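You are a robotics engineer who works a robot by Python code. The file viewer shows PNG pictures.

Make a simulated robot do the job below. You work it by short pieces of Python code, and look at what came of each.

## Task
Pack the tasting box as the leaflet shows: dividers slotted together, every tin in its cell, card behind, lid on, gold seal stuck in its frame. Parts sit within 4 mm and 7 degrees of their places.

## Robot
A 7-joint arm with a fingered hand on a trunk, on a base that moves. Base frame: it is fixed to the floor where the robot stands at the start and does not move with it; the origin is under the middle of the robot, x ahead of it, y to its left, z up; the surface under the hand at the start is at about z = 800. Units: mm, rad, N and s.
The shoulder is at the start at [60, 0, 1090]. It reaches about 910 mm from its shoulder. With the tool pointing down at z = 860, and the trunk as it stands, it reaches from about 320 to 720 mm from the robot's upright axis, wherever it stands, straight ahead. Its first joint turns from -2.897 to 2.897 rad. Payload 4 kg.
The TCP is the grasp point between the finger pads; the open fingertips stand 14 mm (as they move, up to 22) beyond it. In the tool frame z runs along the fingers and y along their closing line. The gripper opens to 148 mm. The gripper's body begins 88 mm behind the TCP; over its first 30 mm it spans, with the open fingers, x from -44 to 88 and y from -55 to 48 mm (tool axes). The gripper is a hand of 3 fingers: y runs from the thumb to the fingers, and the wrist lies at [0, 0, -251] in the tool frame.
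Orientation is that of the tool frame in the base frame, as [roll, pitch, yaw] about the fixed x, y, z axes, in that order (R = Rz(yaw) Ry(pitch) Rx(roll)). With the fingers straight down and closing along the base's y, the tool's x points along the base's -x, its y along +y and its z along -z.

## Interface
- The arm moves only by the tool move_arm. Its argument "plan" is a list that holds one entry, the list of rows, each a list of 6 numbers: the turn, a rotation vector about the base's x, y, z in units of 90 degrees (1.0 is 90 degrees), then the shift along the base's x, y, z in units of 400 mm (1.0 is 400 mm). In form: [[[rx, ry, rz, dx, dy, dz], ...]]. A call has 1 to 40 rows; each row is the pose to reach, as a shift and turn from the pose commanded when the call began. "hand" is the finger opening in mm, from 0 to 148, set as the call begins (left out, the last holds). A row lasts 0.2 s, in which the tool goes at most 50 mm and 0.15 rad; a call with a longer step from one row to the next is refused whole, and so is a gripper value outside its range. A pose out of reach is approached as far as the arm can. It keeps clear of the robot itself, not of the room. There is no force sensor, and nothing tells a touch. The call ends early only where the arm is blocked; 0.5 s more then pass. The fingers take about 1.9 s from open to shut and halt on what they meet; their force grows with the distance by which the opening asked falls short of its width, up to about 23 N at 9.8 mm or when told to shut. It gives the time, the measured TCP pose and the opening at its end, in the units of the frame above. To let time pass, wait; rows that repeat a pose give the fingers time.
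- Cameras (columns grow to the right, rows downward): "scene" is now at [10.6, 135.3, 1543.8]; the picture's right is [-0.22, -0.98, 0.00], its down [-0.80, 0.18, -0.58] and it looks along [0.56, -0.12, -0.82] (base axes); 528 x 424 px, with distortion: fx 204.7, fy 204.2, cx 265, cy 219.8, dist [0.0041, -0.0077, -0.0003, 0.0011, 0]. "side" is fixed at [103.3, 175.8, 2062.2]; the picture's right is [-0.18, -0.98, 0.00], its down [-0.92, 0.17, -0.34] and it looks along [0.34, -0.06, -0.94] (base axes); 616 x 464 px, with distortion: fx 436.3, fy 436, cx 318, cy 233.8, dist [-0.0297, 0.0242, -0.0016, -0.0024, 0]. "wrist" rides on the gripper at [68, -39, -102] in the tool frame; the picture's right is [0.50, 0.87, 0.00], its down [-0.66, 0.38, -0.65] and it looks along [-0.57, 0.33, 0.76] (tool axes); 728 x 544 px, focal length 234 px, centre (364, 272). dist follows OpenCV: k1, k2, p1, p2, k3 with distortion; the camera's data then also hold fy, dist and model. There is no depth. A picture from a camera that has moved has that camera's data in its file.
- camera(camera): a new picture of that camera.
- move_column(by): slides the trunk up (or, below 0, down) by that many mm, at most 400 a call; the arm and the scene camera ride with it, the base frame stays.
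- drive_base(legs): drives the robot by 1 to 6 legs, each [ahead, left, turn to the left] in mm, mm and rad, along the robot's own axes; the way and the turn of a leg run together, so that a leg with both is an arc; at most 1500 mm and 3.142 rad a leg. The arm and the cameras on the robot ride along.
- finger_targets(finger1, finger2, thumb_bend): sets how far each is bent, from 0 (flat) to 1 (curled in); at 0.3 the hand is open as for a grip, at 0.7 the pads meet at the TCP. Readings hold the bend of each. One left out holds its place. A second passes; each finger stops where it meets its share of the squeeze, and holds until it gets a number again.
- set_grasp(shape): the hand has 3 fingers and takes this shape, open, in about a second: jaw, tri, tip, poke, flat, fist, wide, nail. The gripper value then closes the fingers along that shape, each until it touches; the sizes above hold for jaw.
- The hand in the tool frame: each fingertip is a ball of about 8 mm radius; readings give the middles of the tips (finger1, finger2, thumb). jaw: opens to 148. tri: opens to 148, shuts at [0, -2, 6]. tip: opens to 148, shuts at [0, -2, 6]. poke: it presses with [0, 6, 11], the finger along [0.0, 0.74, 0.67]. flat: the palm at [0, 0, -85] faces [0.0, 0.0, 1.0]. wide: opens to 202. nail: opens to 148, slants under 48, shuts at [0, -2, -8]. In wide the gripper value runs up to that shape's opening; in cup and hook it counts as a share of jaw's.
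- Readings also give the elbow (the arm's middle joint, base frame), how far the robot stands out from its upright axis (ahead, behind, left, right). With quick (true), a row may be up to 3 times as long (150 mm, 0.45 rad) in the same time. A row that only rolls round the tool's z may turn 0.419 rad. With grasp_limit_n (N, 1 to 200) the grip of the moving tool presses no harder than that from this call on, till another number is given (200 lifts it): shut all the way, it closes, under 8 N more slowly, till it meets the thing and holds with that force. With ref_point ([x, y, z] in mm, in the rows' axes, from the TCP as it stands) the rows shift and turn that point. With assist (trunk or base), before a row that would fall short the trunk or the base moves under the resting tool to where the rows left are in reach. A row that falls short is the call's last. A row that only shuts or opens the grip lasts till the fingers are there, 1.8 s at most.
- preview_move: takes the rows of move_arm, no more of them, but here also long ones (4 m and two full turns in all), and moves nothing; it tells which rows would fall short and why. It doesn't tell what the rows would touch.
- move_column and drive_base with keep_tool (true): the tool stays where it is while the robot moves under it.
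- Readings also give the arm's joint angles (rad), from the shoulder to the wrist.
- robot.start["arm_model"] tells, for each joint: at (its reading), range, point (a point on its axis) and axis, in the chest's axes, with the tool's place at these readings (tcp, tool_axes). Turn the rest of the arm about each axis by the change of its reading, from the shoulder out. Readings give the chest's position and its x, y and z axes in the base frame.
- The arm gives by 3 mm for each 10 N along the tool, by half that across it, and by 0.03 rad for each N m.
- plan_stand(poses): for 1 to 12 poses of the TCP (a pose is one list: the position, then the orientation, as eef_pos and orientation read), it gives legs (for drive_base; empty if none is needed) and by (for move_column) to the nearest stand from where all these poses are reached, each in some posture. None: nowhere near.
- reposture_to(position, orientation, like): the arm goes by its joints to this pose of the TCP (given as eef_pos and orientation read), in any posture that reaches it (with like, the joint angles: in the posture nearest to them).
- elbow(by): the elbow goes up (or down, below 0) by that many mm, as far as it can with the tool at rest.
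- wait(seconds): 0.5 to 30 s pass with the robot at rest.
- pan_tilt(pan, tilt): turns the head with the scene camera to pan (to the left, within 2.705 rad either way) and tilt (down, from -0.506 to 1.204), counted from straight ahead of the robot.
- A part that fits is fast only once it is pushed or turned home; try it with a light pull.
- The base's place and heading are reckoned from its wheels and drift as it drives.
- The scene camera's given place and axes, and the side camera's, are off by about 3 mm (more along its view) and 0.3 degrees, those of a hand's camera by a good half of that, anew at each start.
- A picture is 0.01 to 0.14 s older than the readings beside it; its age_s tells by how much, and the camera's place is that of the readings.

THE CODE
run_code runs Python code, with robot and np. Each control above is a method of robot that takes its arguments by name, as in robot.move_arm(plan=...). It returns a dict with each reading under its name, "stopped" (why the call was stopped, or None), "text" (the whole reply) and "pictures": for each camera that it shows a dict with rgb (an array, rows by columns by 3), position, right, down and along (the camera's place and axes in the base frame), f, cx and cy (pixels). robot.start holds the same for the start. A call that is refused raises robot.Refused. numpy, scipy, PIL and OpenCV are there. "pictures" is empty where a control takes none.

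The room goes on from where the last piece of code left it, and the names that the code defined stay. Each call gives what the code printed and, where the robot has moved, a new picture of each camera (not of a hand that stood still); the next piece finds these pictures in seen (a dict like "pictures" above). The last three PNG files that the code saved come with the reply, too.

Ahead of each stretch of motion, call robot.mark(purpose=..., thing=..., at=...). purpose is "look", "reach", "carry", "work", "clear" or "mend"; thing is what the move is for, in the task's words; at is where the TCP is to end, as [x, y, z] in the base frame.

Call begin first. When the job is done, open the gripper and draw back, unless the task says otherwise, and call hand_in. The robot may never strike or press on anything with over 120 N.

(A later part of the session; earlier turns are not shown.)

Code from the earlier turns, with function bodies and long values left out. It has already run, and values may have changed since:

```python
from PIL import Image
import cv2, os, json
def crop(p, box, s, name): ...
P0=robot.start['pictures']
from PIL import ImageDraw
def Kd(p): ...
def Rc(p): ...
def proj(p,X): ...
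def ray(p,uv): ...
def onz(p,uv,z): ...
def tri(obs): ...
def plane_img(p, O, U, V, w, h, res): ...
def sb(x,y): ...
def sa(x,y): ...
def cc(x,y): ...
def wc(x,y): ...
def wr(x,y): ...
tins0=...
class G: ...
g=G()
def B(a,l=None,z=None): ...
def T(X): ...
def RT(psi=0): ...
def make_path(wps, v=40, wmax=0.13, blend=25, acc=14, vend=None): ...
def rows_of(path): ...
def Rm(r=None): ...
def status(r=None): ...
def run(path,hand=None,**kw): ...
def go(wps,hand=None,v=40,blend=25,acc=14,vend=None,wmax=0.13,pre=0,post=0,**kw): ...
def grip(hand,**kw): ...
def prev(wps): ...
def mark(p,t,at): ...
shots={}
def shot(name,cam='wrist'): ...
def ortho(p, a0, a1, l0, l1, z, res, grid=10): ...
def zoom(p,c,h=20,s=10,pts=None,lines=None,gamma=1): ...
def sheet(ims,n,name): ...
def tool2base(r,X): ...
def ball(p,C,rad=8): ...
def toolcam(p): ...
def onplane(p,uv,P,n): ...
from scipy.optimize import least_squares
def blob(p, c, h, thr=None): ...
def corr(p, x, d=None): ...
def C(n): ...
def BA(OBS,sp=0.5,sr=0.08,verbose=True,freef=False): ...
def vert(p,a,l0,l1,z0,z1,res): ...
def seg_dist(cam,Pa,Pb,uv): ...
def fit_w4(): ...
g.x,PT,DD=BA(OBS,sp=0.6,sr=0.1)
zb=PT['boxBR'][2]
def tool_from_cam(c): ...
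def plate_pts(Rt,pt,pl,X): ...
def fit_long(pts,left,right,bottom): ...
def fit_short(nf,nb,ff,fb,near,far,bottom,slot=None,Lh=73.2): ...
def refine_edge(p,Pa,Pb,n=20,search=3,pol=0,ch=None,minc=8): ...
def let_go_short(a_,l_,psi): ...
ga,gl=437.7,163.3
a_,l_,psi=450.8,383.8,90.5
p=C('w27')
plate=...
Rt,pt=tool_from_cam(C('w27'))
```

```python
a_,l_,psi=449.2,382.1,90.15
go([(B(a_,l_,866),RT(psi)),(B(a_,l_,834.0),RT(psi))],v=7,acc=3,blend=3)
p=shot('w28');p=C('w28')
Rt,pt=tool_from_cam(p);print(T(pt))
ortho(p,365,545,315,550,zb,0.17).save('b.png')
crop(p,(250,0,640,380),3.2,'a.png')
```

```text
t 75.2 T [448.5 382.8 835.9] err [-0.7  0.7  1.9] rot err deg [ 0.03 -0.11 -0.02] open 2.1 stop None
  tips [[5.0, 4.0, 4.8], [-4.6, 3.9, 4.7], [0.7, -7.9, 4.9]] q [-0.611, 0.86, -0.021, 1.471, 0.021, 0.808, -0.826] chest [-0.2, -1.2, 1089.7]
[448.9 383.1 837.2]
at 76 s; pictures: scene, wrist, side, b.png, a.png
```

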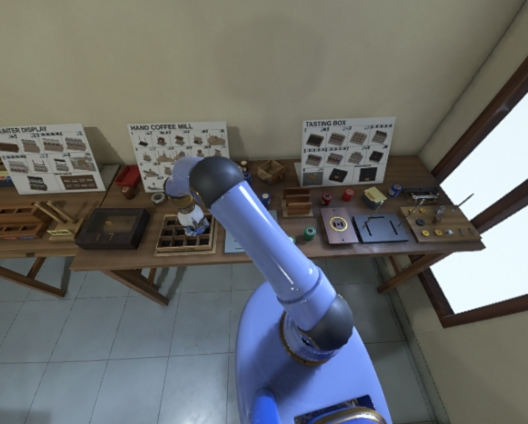

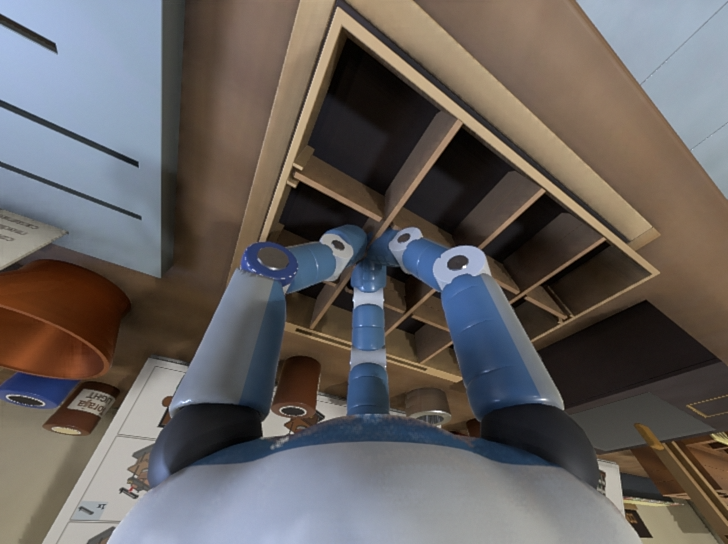

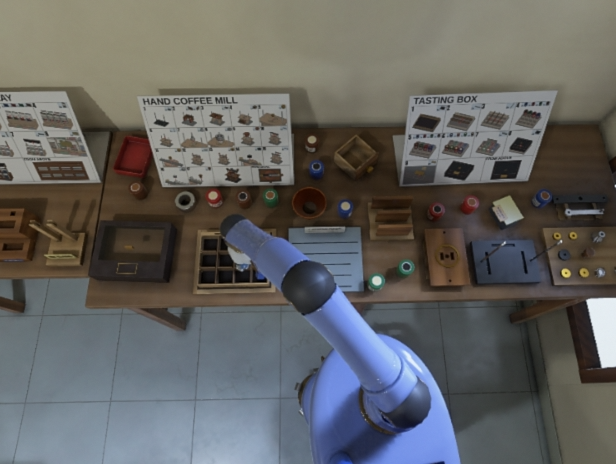

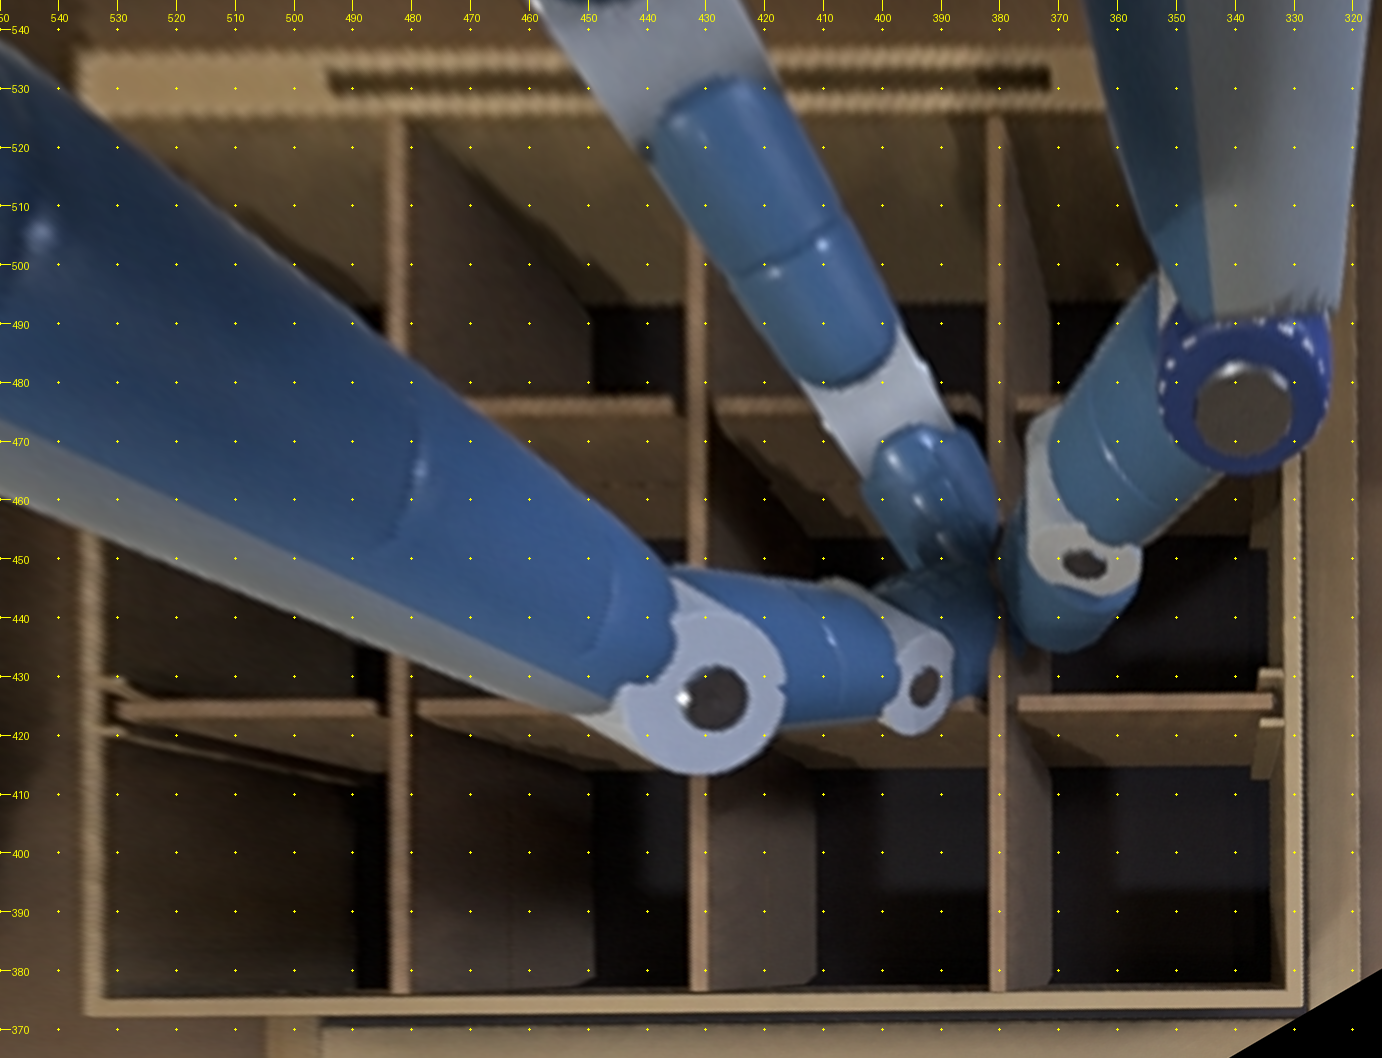

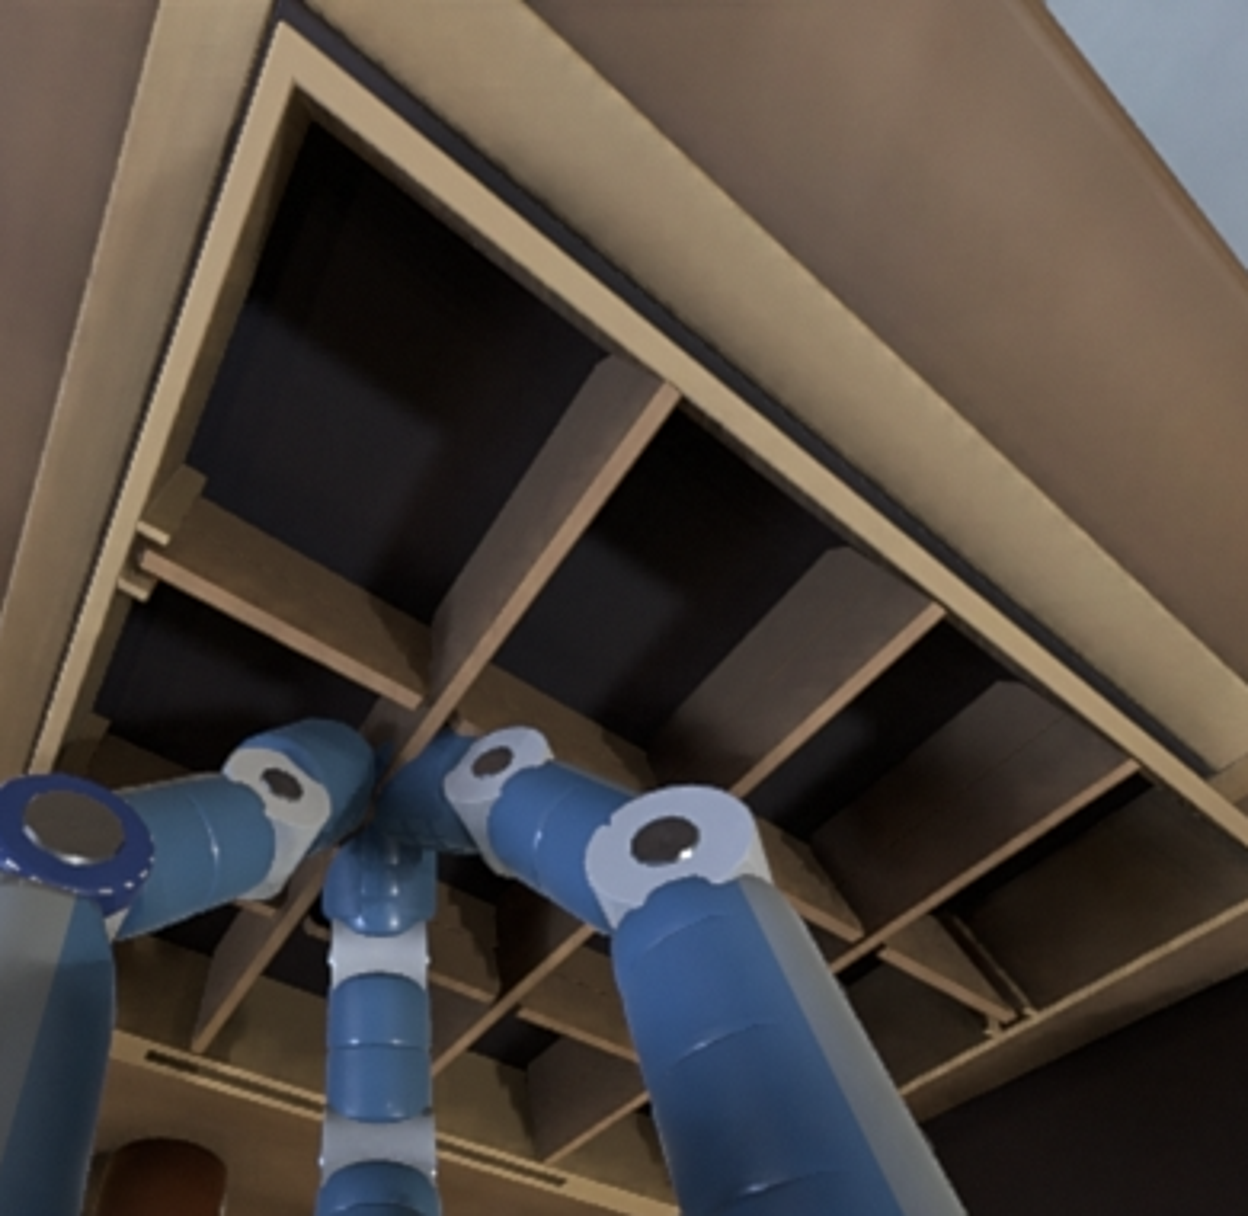

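```python
let_go_short(a_,l_,psi)
p=shot('w29');p=C('w29')
s=P0['side'];sc=P0['scene']
sheet([zoom(s,(138,97),14,12),zoom(s,(289,94),14,12),zoom(s,(294,185),14,12),zoom(s,(162,187),14,12),
zoom(sc,(127,124),14,12),zoom(sc,(226,121),14,12),zoom(sc,(232,188),14,12),zoom(sc,(146,192),14,12)],4,'a.png')
crop(p,(0,280,364,544),4,'b.png')
sheet([Image.fromarray(shots[n]['rgb']).crop(b).resize((700,700*(b[3]-b[1])//(b[2]-b[0]))) for n,b in (('w0',(340,0,728,200)),('w13',(0,0,388,380)))],2,'c.png')
```

```text
t 77.0 T [450.1 383.9 837.1] err [0.9 1.8 3.1] rot err deg [ 0.15 -0.11 -0.14] open 9.9 stop None
  tips [[7.0, 3.6, 6.8], [-8.2, 5.3, 6.0], [-0.3, -20.4, 4.6]] q [-0.609, 0.86, -0.019, 1.468, 0.023, 0.81, -0.827] chest [0.2, -1.0, 1089.7]
t 78.3 T [449.5 387.4 849.6] err [ 0.3  0.8 -0.4] rot err deg [-0.03 -0.11 -0.02] open 10.5 stop None
  tips [[7.4, 4.4, 6.4], [-8.6, 3.7, 6.0], [0.4, -21.5, 6.0]] q [-0.616, 0.843, -0.021, 1.454, 0.019, 0.845, -0.819] chest [-0.0, -0.9, 1089.6]
at 78 s; pictures: scene, wrist, side, a.png, b.png, c.png
```

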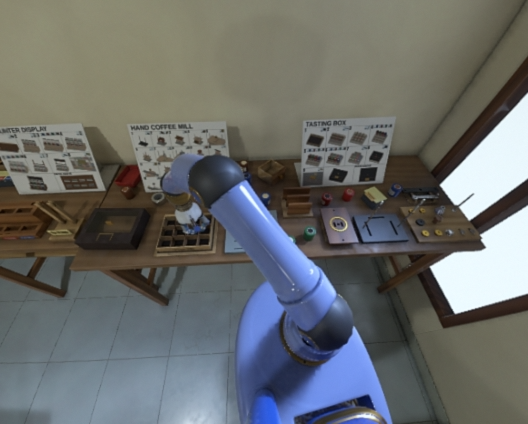

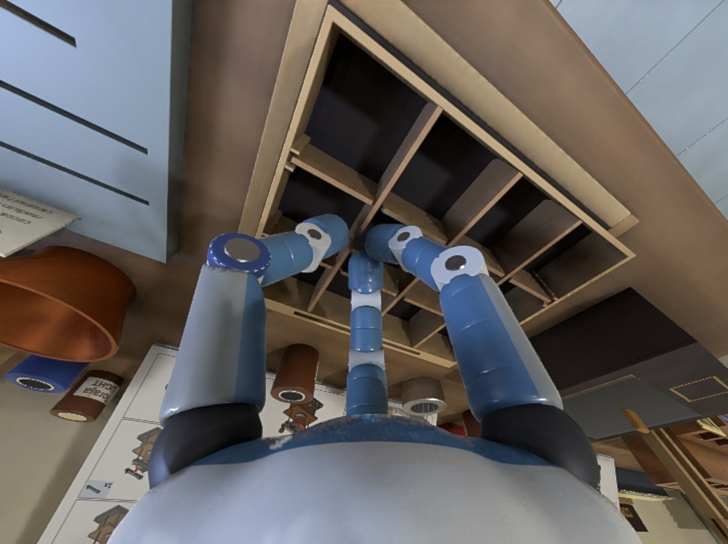

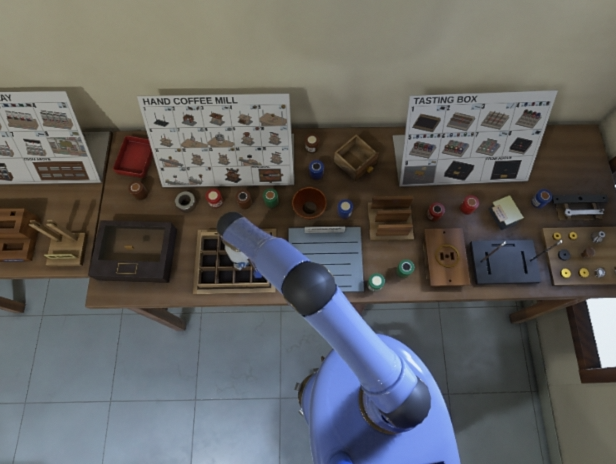

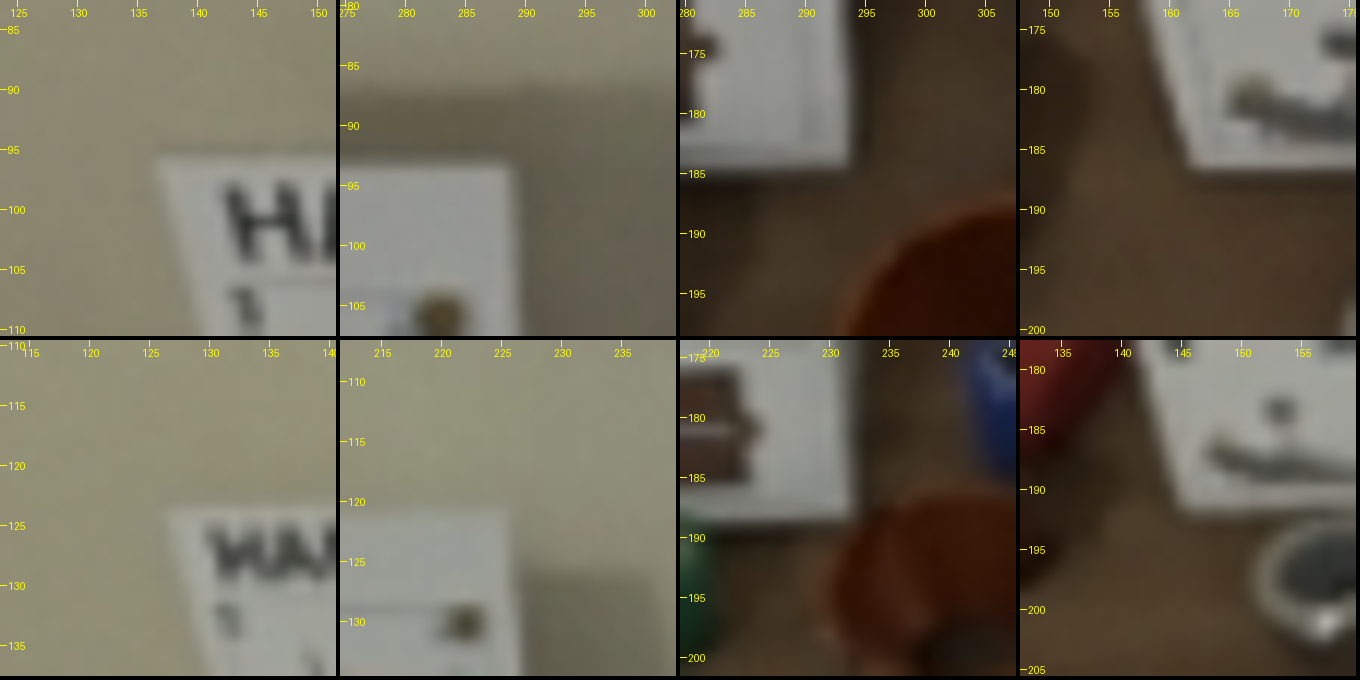

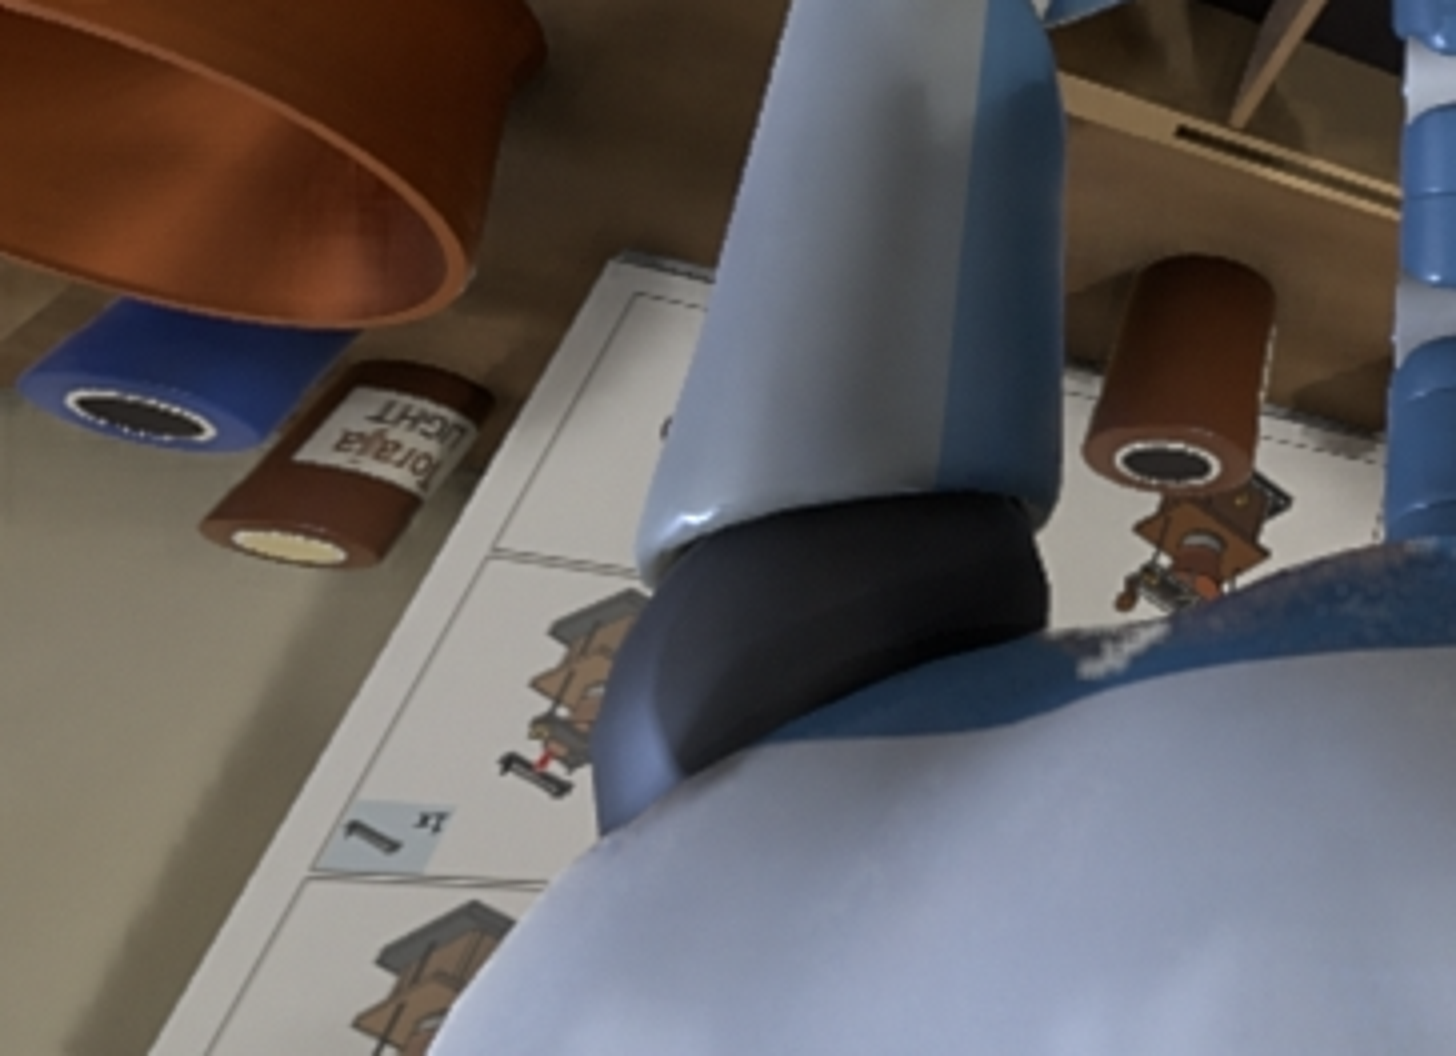

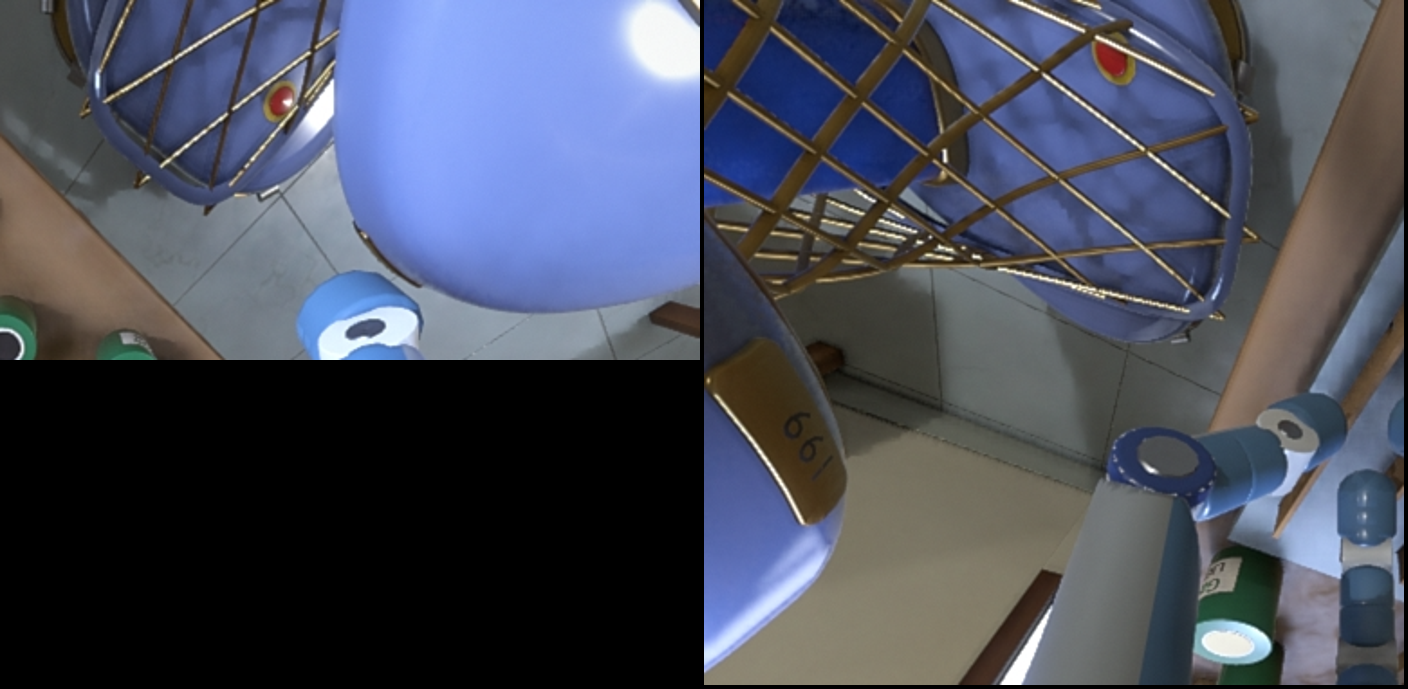

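```python
# calibrate the side camera against points measured with the wrist camera
sidepts={'blue/white':sb(1194,387),'brown/white':sb(1044,88),'blue/black':sb(1063,208),'red/white':sb(599,341),'green/brown':sb(857,336),'cardTL':sb(1012,482),'cardTR':sb(1192,480),'boxBR':sb(853,497),'plateBR':sb(881,489),'rackBL':sb(938,486),'slotL':sb(606,510)}
def calib(p,pts):
    f=lambda x:np.r_[x[:3]/3.5,x[3:]/0.3,((proj(corr(p,x),np.array([PT[k] for k in pts]))-np.array(list(pts.values())))/0.4).ravel()]
    so=least_squares(f,np.zeros(6));print(np.round(so.x,2),np.round(so.fun[6:]*0.4,1));return so.x
g.xs=calib(s,sidepts);sC=corr(s,g.xs)
scpts={'blue/white':cc(926,386),'brown/white':cc(827,238),'red/white':cc(528,370),'green/brown':cc(701,363),'boxBR':cc(692,461),'plateBR':cc(713,465)}
g.xc=calib(sc,scpts);scC=corr(sc,g.xc)
for k,a,b in (('TL',(136.3,95.7),(126.5,123.5)),('TR',(288.6,93.2),(225.3,120.5)),('BR',(293.6,184.5),(232,188.3)),('BL',(161.7,186.5),(144.8,191.8))):
    X,r=tri([(sC,a),(scC,b)]);print(k,T(X),r)
print('BR wrist',T(onz(C('w29'),[(155,343.5)],802)))
for k,a,b in (('button',(495,56),(227,33)),('tip+',(455,118),(306,65)),('tip0',(416,103),(306,132)),('tip-',(387,63),(287,176)),('plate',(538,125),(72,290)),('plate2',(573,158),(34,187))):
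    X,r=tri([(C('w0'),a),(C('w13'),b)]);print(k,np.round(X),r)
tins={k:T(onz(sC,[v],850))[0] for k,v in tins0.items()};print(tins)
print('legs',T(onz(sC,[(346,326),(354,326),(186,330),(512,322)],0)),'edge',T(onz(sC,[(200,305.5),(360,302.5),(500,299)],800)))
sheet([ortho(C('w5'),610,690,465,545,850,0.16),ortho(C('w4'),570,650,60,140,850,0.16),ortho(C('w27'),610,690,375,455,850,0.16),ortho(C('w9'),335,415,-20,60,850,0.16),ortho(C('w0'),375,455,-110,-30,850,0.16),ortho(C('w0'),575,655,-325,-245,850,0.16)],3,'a.png')
```

```text
[ 0.38  0.81 -3.6   0.14  0.03 -0.08] [ 0.1 -0.4 -0.3 -0.3  0.  -0.1 -0.  -0.5 -0.   0.2 -0.3  0.6  0.1  0.1
 -0.2  0.3  0.5 -0.1  0.3  0.2 -0.1  0. ]
[ 0.87  1.5  -1.41 -0.04  0.11 -0.18] [-0.   0.   0.2 -0.4 -0.3  0.2 -0.2  0.6 -0.3 -0.   0.7 -0.2]
TL [ 851.7  679.4 1067.5] [array([ 0., -0.]), array([-0.,  0.])]
TR [ 852.4  259.2 1069. ] [array([-0.2,  0.1]), array([ 0.2, -0. ])]
BR [703.2 258.  806.5] [array([-0.1,  0. ]), array([ 0.1, -0. ])]
BL [702.3 681.7 804.9] [array([-0.3,  0.2]), array([ 0.3, -0.1])]
BR wrist [[707.3 259.6 802. ]]
button [ 74. 123. 270.] [array([-0.6,  0.4]), array([-0.8, -0.7])]
tip+ [236. 133. 265.] [array([-0.7,  0.6]), array([-1. , -0.9])]
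tip0 [266.   2. 263.] [array([-0.1,  0.1]), array([-0.1, -0.1])]
tip- [ 236. -127.  267.] [array([-0.6,  0.8]), array([-0.7, -0.4])]
plate [227.   6. 859.] [array([-2.1,  0.9]), array([-4.4, -0.5])]
plate2 [227.  74. 852.] [array([-3.9,  0.9]), array([-12.3,  -3.5])]
{'brown/brown': array([683.2, 749.2, 850. ]), 'red/white': array([647.8, 503.1, 850. ]), 'brown/black': array([645.8, 412.4, 850. ]), 'green/brown': array([649.1, 327.4, 850. ]), 'brown/white': array([843.4, 197.9, 850. ]), 'blue/black': array([745.9, 185.6, 850. ]), 'blue/white': array([607.9,  99. , 850. ]), 'green/white': array([374.1,  18.2, 850. ]), 'green/black': array([414.4, -71.9, 850. ]), 'red/black': array([ 594.7, -182. ,  850. ]), 'red/brown': array([ 617.2, -289.7,  850. ]), 'blue/brown': array([ 635.6, -523.1,  850. ])}
legs [[ 367.1   52.1    0. ]
 [ 366.4   14.5    0. ]
 [ 359.   800.4    0. ]
 [ 370.9 -736.     0. ]] edge [[ 317.8  529.3  800. ]
 [ 319.9   62.1  800. ]
 [ 322.7 -352.6  800. ]]
at 78 s; pictures: a.png
```

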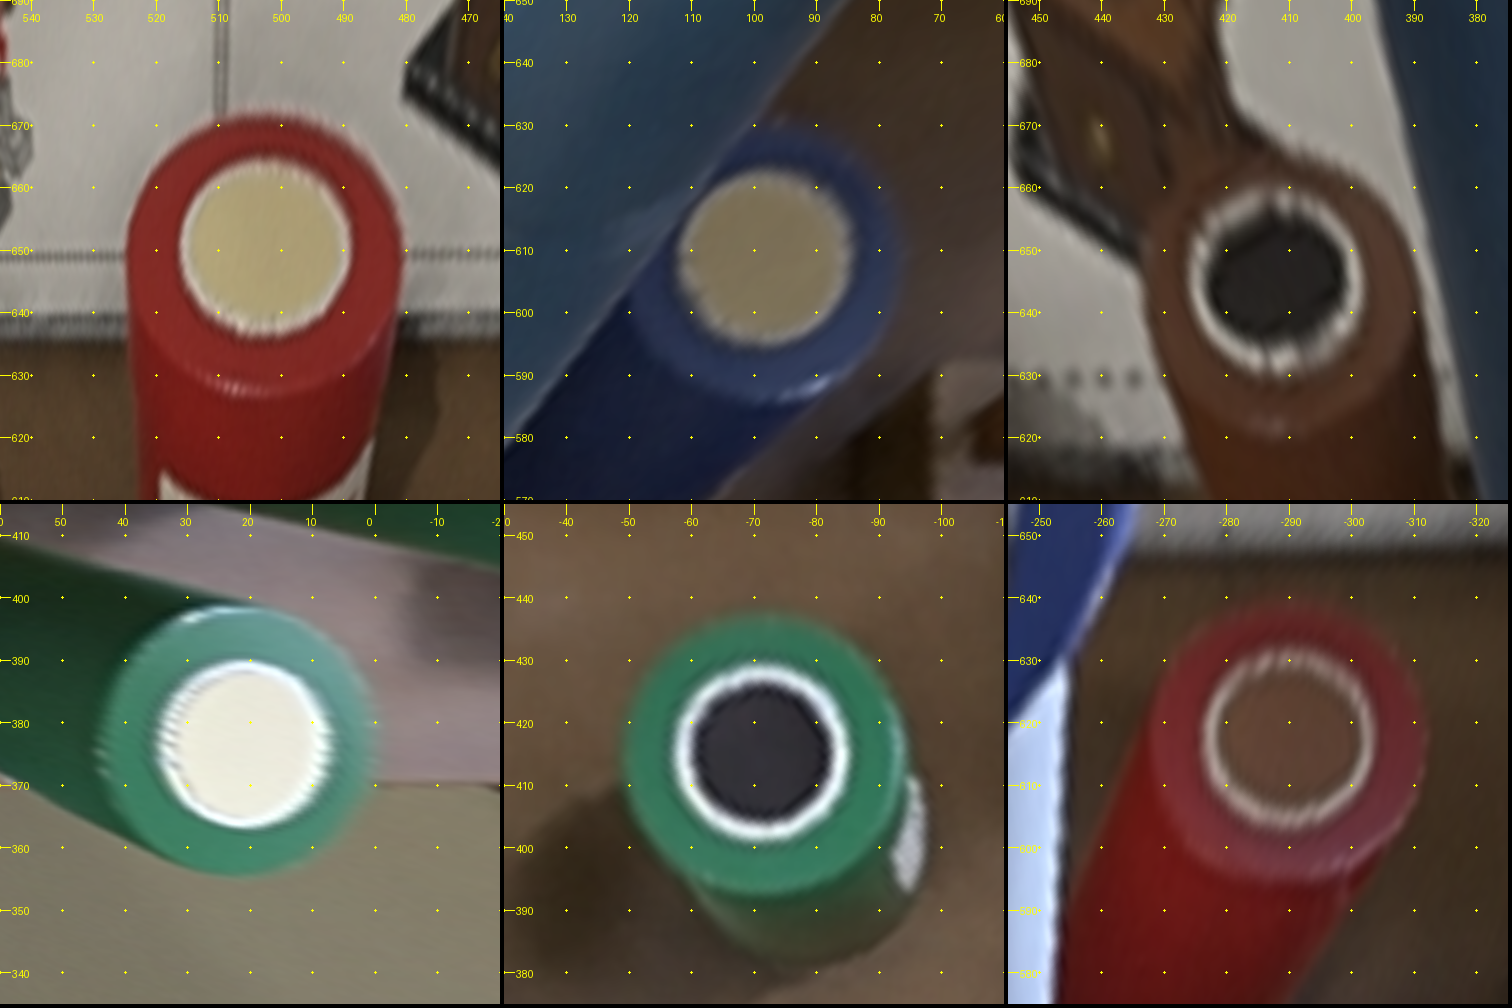

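```python
from scipy.ndimage import map_coordinates
def chans(p):
    if 'ch' not in p:
        f=p['rgb'].astype(np.float32)
        p['ch']=cv2.GaussianBlur(f,(0,0),0.5)
    return p['ch']
def samp(im,uv): return np.stack([map_coordinates(im[...,k],[uv[...,1],uv[...,0]],order=1,mode='nearest') for k in range(3)],-1)
# top strips of the box in its own frame (a,l about the grid's middle): (start, end, width)
def strips():
    S=[((-75.4,-98),(-75.4,98),2.9),((-72,100.7),(72,100.7),2.9),((-72,-100.7),(72,-100.7),2.9)]
    for a in (-24.9,24.9):
        for l0,l1 in ((-93,-56),(-46,-6),(4,44),(54,92)): S.append(((a,l0),(a,l1),2.4))
    for l in (-50.9,-1.0,48.9):
        for a0,a1 in ((-71,-29),(-21,21),(29,71)): S.append(((a0,l),(a1,l),2.4))
    S+= [((79.1,64),(79.1,99),10.2),((79.1,-64),(79.1,-99),10.2)]
    return S
def box_samples():
    P=[];N=[];Wd=[]
    for s0,s1,wd in strips():
        s0,s1=np.array(s0,float),np.array(s1,float);L=np.linalg.norm(s1-s0);d=(s1-s0)/L
        for t in np.arange(1,L,2.5): P.append(s0+d*t);N.append([-d[1],d[0]]);Wd.append(wd)
    return np.array(P),np.array(N),np.array(Wd)
BP,BN,BW=box_samples()
def boxW(x,P,dz=0):
    c,s_=np.cos(np.radians(x[3])),np.sin(np.radians(x[3]));P=np.atleast_2d(P)
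    return np.c_[x[0]+c*P[:,0]-s_*P[:,1],x[1]+s_*P[:,0]+c*P[:,1],np.full(len(P),x[2]+dz)]@g.W.T+g.O
def box_score(p,x,off=1.4):
    im=chans(p);uv=[proj(p,boxW(x,BP+BN*k[:,None])) for k in (0*BW,BW/2+off,-BW/2-off)]
    ok=np.all([np.isfinite(u[:,0])&(u[:,0]>1)&(u[:,0]<im.shape[1]-2)&(u[:,1]>1)&(u[:,1]<im.shape[0]-2) for u in uv],0)
    c,a,b=[samp(im,np.nan_to_num(u)) for u in uv]
    wood=(c[:,0]>c[:,2]*1.2)&(c[:,0]>c[:,1]*1.05)&(c[:,1]>c[:,0]*0.6)
    v=np.minimum(c[:,1]-a[:,1],c[:,1]-b[:,1])
    return np.sum(np.clip(v,0,25)*(ok&wood))
def fit_box(p,x0,rng=3,yr=0.0,draw=None):
    x=np.array(x0,float);best=(-1,x)
    for dy in np.arange(-yr,yr+.01,0.5):
      for da in np.arange(-rng,rng+.01,1.0):
        for dl in np.arange(-rng,rng+.01,1.0):
            y=x+[da,dl,0,dy];sc_=box_score(p,y)
            if sc_>best[0]:best=(sc_,y)
    x=best[1];im=chans(p)
    for it,srch in enumerate((1.6,1.0,0.8)):
        ob=[]
        for sg in (1,-1):
            s_=np.arange(-srch-.6,srch+.61,0.1)
            Q=(BP+BN*(sg*BW/2)[:,None])[:,None,:]+BN[:,None,:]*(sg*s_)[None,:,None]
            uv=proj(p,boxW(x,Q.reshape(-1,2))).reshape(len(BP),-1,2)
            ok=np.isfinite(uv).all((1,2))&(uv[...,0].min(1)>2)&(uv[...,0].max(1)<im.shape[1]-3)&(uv[...,1].min(1)>2)&(uv[...,1].max(1)<im.shape[0]-3)
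            pr=samp(im,np.nan_to_num(uv));c=samp(im,np.nan_to_num(proj(p,boxW(x,BP+BN*(sg*(BW/2-1.2))[:,None]))))
            gr=(pr[:,:-12,1]-pr[:,12:,1]);i=gr.argmax(1);gm=gr.max(1)
            good=ok&(c[:,0]>c[:,2]*1.2)&(c[:,0]>c[:,1]*1.05)&(c[:,1]>c[:,0]*0.6)&(gm>7)&(i>0)&(i<gr.shape[1]-1)
            ob.append((good,uv[np.arange(len(BP)),i+6]))
        both=ob[0][0]&ob[1][0]
        rays=[ray(p,o[1][both]) for o in ob]
        def f(y):
            c,s2=np.cos(np.radians(y[3])),np.sin(np.radians(y[3]));r=0
            for v in rays:
                X=(p['position']+v*((y[2]-p['position'][2])/v[:,2])[:,None]-g.O)@g.W
                d=X[:,:2]-y[:2];q=np.c_[c*d[:,0]+s2*d[:,1],-s2*d[:,0]+c*d[:,1]]
                r=r+0.5*((q-BP[both])*BN[both]).sum(1)
            return np.r_[r,(y[2]-x0[2])*0.2]
        so=least_squares(f,x,loss='cauchy',f_scale=0.3);x=so.x
    na=int((np.abs(BN[both][:,0])>.5).sum())
    print('box',np.round(x,2),'n',na,int(both.sum())-na,'rms',round(float(np.sqrt(np.mean(np.clip(so.fun,-1,1)**2))),2))
    if draw:
        I=Image.fromarray(p['rgb']).resize((1456,1088),Image.BICUBIC);d=ImageDraw.Draw(I)
        for (u,v),b in zip(proj(p,boxW(x,BP)),both):
            if np.isfinite(u): d.ellipse([2*u-.5,2*v-.5,2*u+1.5,2*v+1.5],fill=(0,255,0) if b else (255,0,0))
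        I.save(draw)
    return x
for n in ('w23','w24','w25','w27','w28','w29'):
    c=C(n);x=fit_box(c,[450,431.5,836.8,0.3],draw='a.png' if n=='w29' else None)
    print('   ',n,'tool',T(tool_from_cam(c)[1]),'read',T(c['read']['eef_pos']))
def fit_ring(p,C0_,Rn=None,rad=13.6,freez=True,zsd=None):
    # white ring on a tin's top; C0_ centre guess in the camera's frame; Rn columns span the top's plane
    im=chans(p);e1,e2,e3=(np.eye(3) if Rn is None else Rn).T
    X=np.array(C0_,float);t=np.linspace(0,2*np.pi,72,endpoint=False);D=np.outer(np.cos(t),e1)+np.outer(np.sin(t),e2)
    def sc_(X):
        a=samp(im,np.nan_to_num(proj(p,X+D*(rad-1.0)))).min(1);b=samp(im,np.nan_to_num(proj(p,X+D*(rad+1.8)))).min(1)
        return np.clip(a-b,-10,50).sum()
    X=max((X+e1*i+e2*j for i in np.arange(-9,9.1,1) for j in np.arange(-9,9.1,1)),key=sc_);Z0=X@e3
    for srch in (2.0,1.2):
        s_=np.arange(-srch-.8,srch+.81,0.1)
        uv=proj(p,(X+D[:,None,:]*(rad+s_)[None,:,None]).reshape(-1,3)).reshape(len(t),-1,2)
        pr=samp(im,np.nan_to_num(uv))[...,1];gr=pr[:,:-16]-pr[:,16:];i=gr.argmax(1);good=(gr.max(1)>15)&(i>0)&(i<gr.shape[1]-1)
        v=ray(p,uv[np.arange(len(t)),i+8][good])
        def f(Y):
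            Q=p['position']+v*(((Y-p['position'])@e3)/(v@e3))[:,None]
            return np.r_[np.linalg.norm(Q-Y,axis=1)-rad,(Y@e3-Z0)*(0.02 if freez else 100)]
        so=least_squares(f,X,loss='cauchy',f_scale=0.25);X=so.x
    return X,int(good.sum()),round(float(np.sqrt(np.mean(np.clip(so.fun,-1,1)**2))),2)
for n,k in (('w5','red/white'),('w4','blue/white'),('w27','brown/black'),('w9','green/white'),('w0','green/black'),('w0','red/brown'),('w10','green/white'),('w15','green/brown')):
    for fz in (False,True):
        X,m,r=fit_ring(C(n),B(tins[k]),freez=fz);print(n,k,T(X),m,r)
```

```text
box [4.4940e+02 4.3115e+02 8.3790e+02 4.8000e-01] n 165 111 rms 0.23
    w23 tool [449.5 433.  874.3] read [450.4 432.4 872.6]
box [4.4861e+02 4.3206e+02 8.3676e+02 5.1000e-01] n 148 84 rms 0.2
    w24 tool [449.7 435.2 836.5] read [451.5 434.1 837.3]
box [4.4975e+02 4.3088e+02 8.3613e+02 3.1000e-01] n 136 157 rms 0.23
    w25 tool [451.3 438.8 848.9] read [450.7 438.4 848.5]
box [4.4897e+02 4.3119e+02 8.3709e+02 3.7000e-01] n 159 136 rms 0.24
    w27 tool [450.6 384.5 871.7] read [452.1 384.3 871.6]
box [4.4995e+02 4.3123e+02 8.3825e+02 3.6000e-01] n 141 160 rms 0.22
    w28 tool [448.9 383.1 837.2] read [448.5 382.8 835.9]
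box [4.4900e+02 4.3120e+02 8.3662e+02 3.7000e-01] n 161 137 rms 0.22
    w29 tool [448.1 387.5 849.2] read [449.5 387.4 849.6]
w5 red/white [650.4 502.7 850. ] 72 0.34
w5 red/white [646.7 502.9 852.4] 72 0.21
w4 blue/white [609.  98. 850.] 71 0.35
w4 blue/white [606.5 100.1 851.8] 72 0.32
w27 brown/black [646.  412.2 850. ] 53 0.58
w27 brown/black [633.6 409.1 855.4] 68 0.46
w9 green/white [376.6  21.  850. ] 72 0.3
w9 green/white [375.3  17.7 848.3] 72 0.24
w0 green/black [415.3 -71.3 850. ] 72 0.45
w0 green/black [412.1 -72.8 858.8] 72 0.21
w0 red/brown [ 617.2 -289.8  850. ] 67 0.51
w0 red/brown [ 608.  -284.8  859.1] 72 0.36
w10 green/white [376.5  19.5 850. ] 72 0.3
w10 green/white [376.1  18.3 849.6] 71 0.28
w15 green/brown [649.4 328.3 850. ] 66 0.45
w15 green/brown [644.5 330.5 852.3] 70 0.39
at 78 s; pictures: a.png
```

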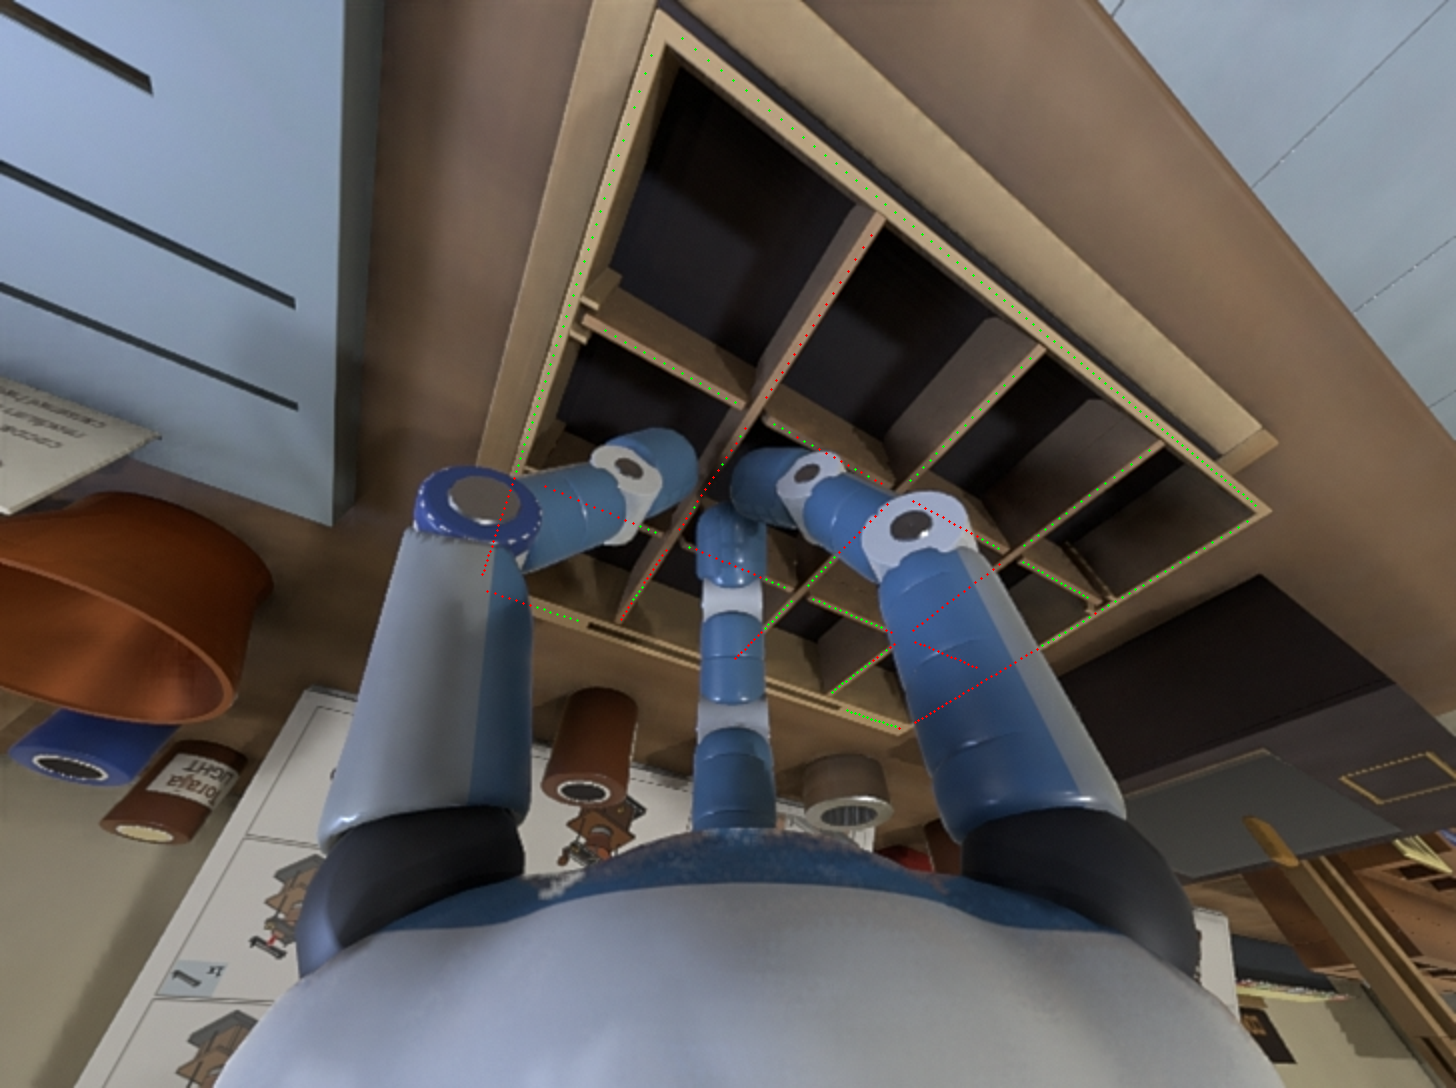

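```python
np.set_printoptions(suppress=True)
tins.update({'green/black':np.array([415.3,-71.3,850]),'red/brown':np.array([617.2,-289.8,850]),'green/white':np.array([376,19.5,850]),'brown/black':np.array([646.5,412.2,850]),'red/white':np.array([649.5,503,850]),'blue/white':np.array([609,98.3,850])})
g.box=np.array([449.3,431.3,837.1,0.38])
COL={'brown':74.8,'green':24.2,'red':-25.7,'blue':-75.5};ROW={'black':50,'brown':0,'white':-50}
def cell(k,x=None):
    c,r=k.split('/');return (boxW(g.box if x is None else x,[ROW[r],COL[c]])[0]-g.O)@g.W
def name(k):
    c,r=k.split('/');return '%s tin with the %s dot'%(c,r)
def check_grasp(k,tag):
    shot(tag);c=C(tag);Rt,pt=tool_from_cam(c)
    X,m,r=fit_ring(c,pt+[0,0,1],rad=13.75);print('tin top in tool frame',np.round(Rt.inv().apply(X-pt),1),m,r,'table',T(X))
    return Rt.inv().apply(X-pt)
k='green/black';t=tins[k];ps=45
tg=B(t[0]+0.5,t[1]-0.3,849.7)
wp=[(B(449,387,890),RT(90)),(B(t[0]+5,t[1]+60,915),RT(ps+5)),(B(t[0]+.5,t[1]-.3,900),RT(ps)),(tg,RT(ps))]
prev(wp)
mark('reach',name(k),tg)
go(wp,hand=64,v=42,blend=22,vend=4)
check_grasp(k,'t1')
crop(shots['t1'],(0,0,728,544),2,'a.png')
```

```text
every row is in reach
fingertips at the last pose, as now bent (base frame): [[397.0, -132.0, 844.0], [406.0, -144.0, 844.0], [381.0, -152.0, 844.0]]
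t 82.7 T [416.3 -70.6 850. ] err [0.5 1.  0.3] rot err deg [ 0.23 -0.06 -0.08] open 63.1 stop None
  tips [[33.9, 19.6, 6.3], [-35.3, 19.7, 5.9], [0.3, -40.2, 5.9]] q [0.175, 0.49, -0.25, 2.194, 0.26, 0.485, -1.246] chest [-0.0, -1.0, 1089.4]
tin top in tool frame [0.3 0.  0.4] 72 0.12 table [416.4 -72.  848.6]
at 83 s; pictures: scene, wrist, side, a.png
```

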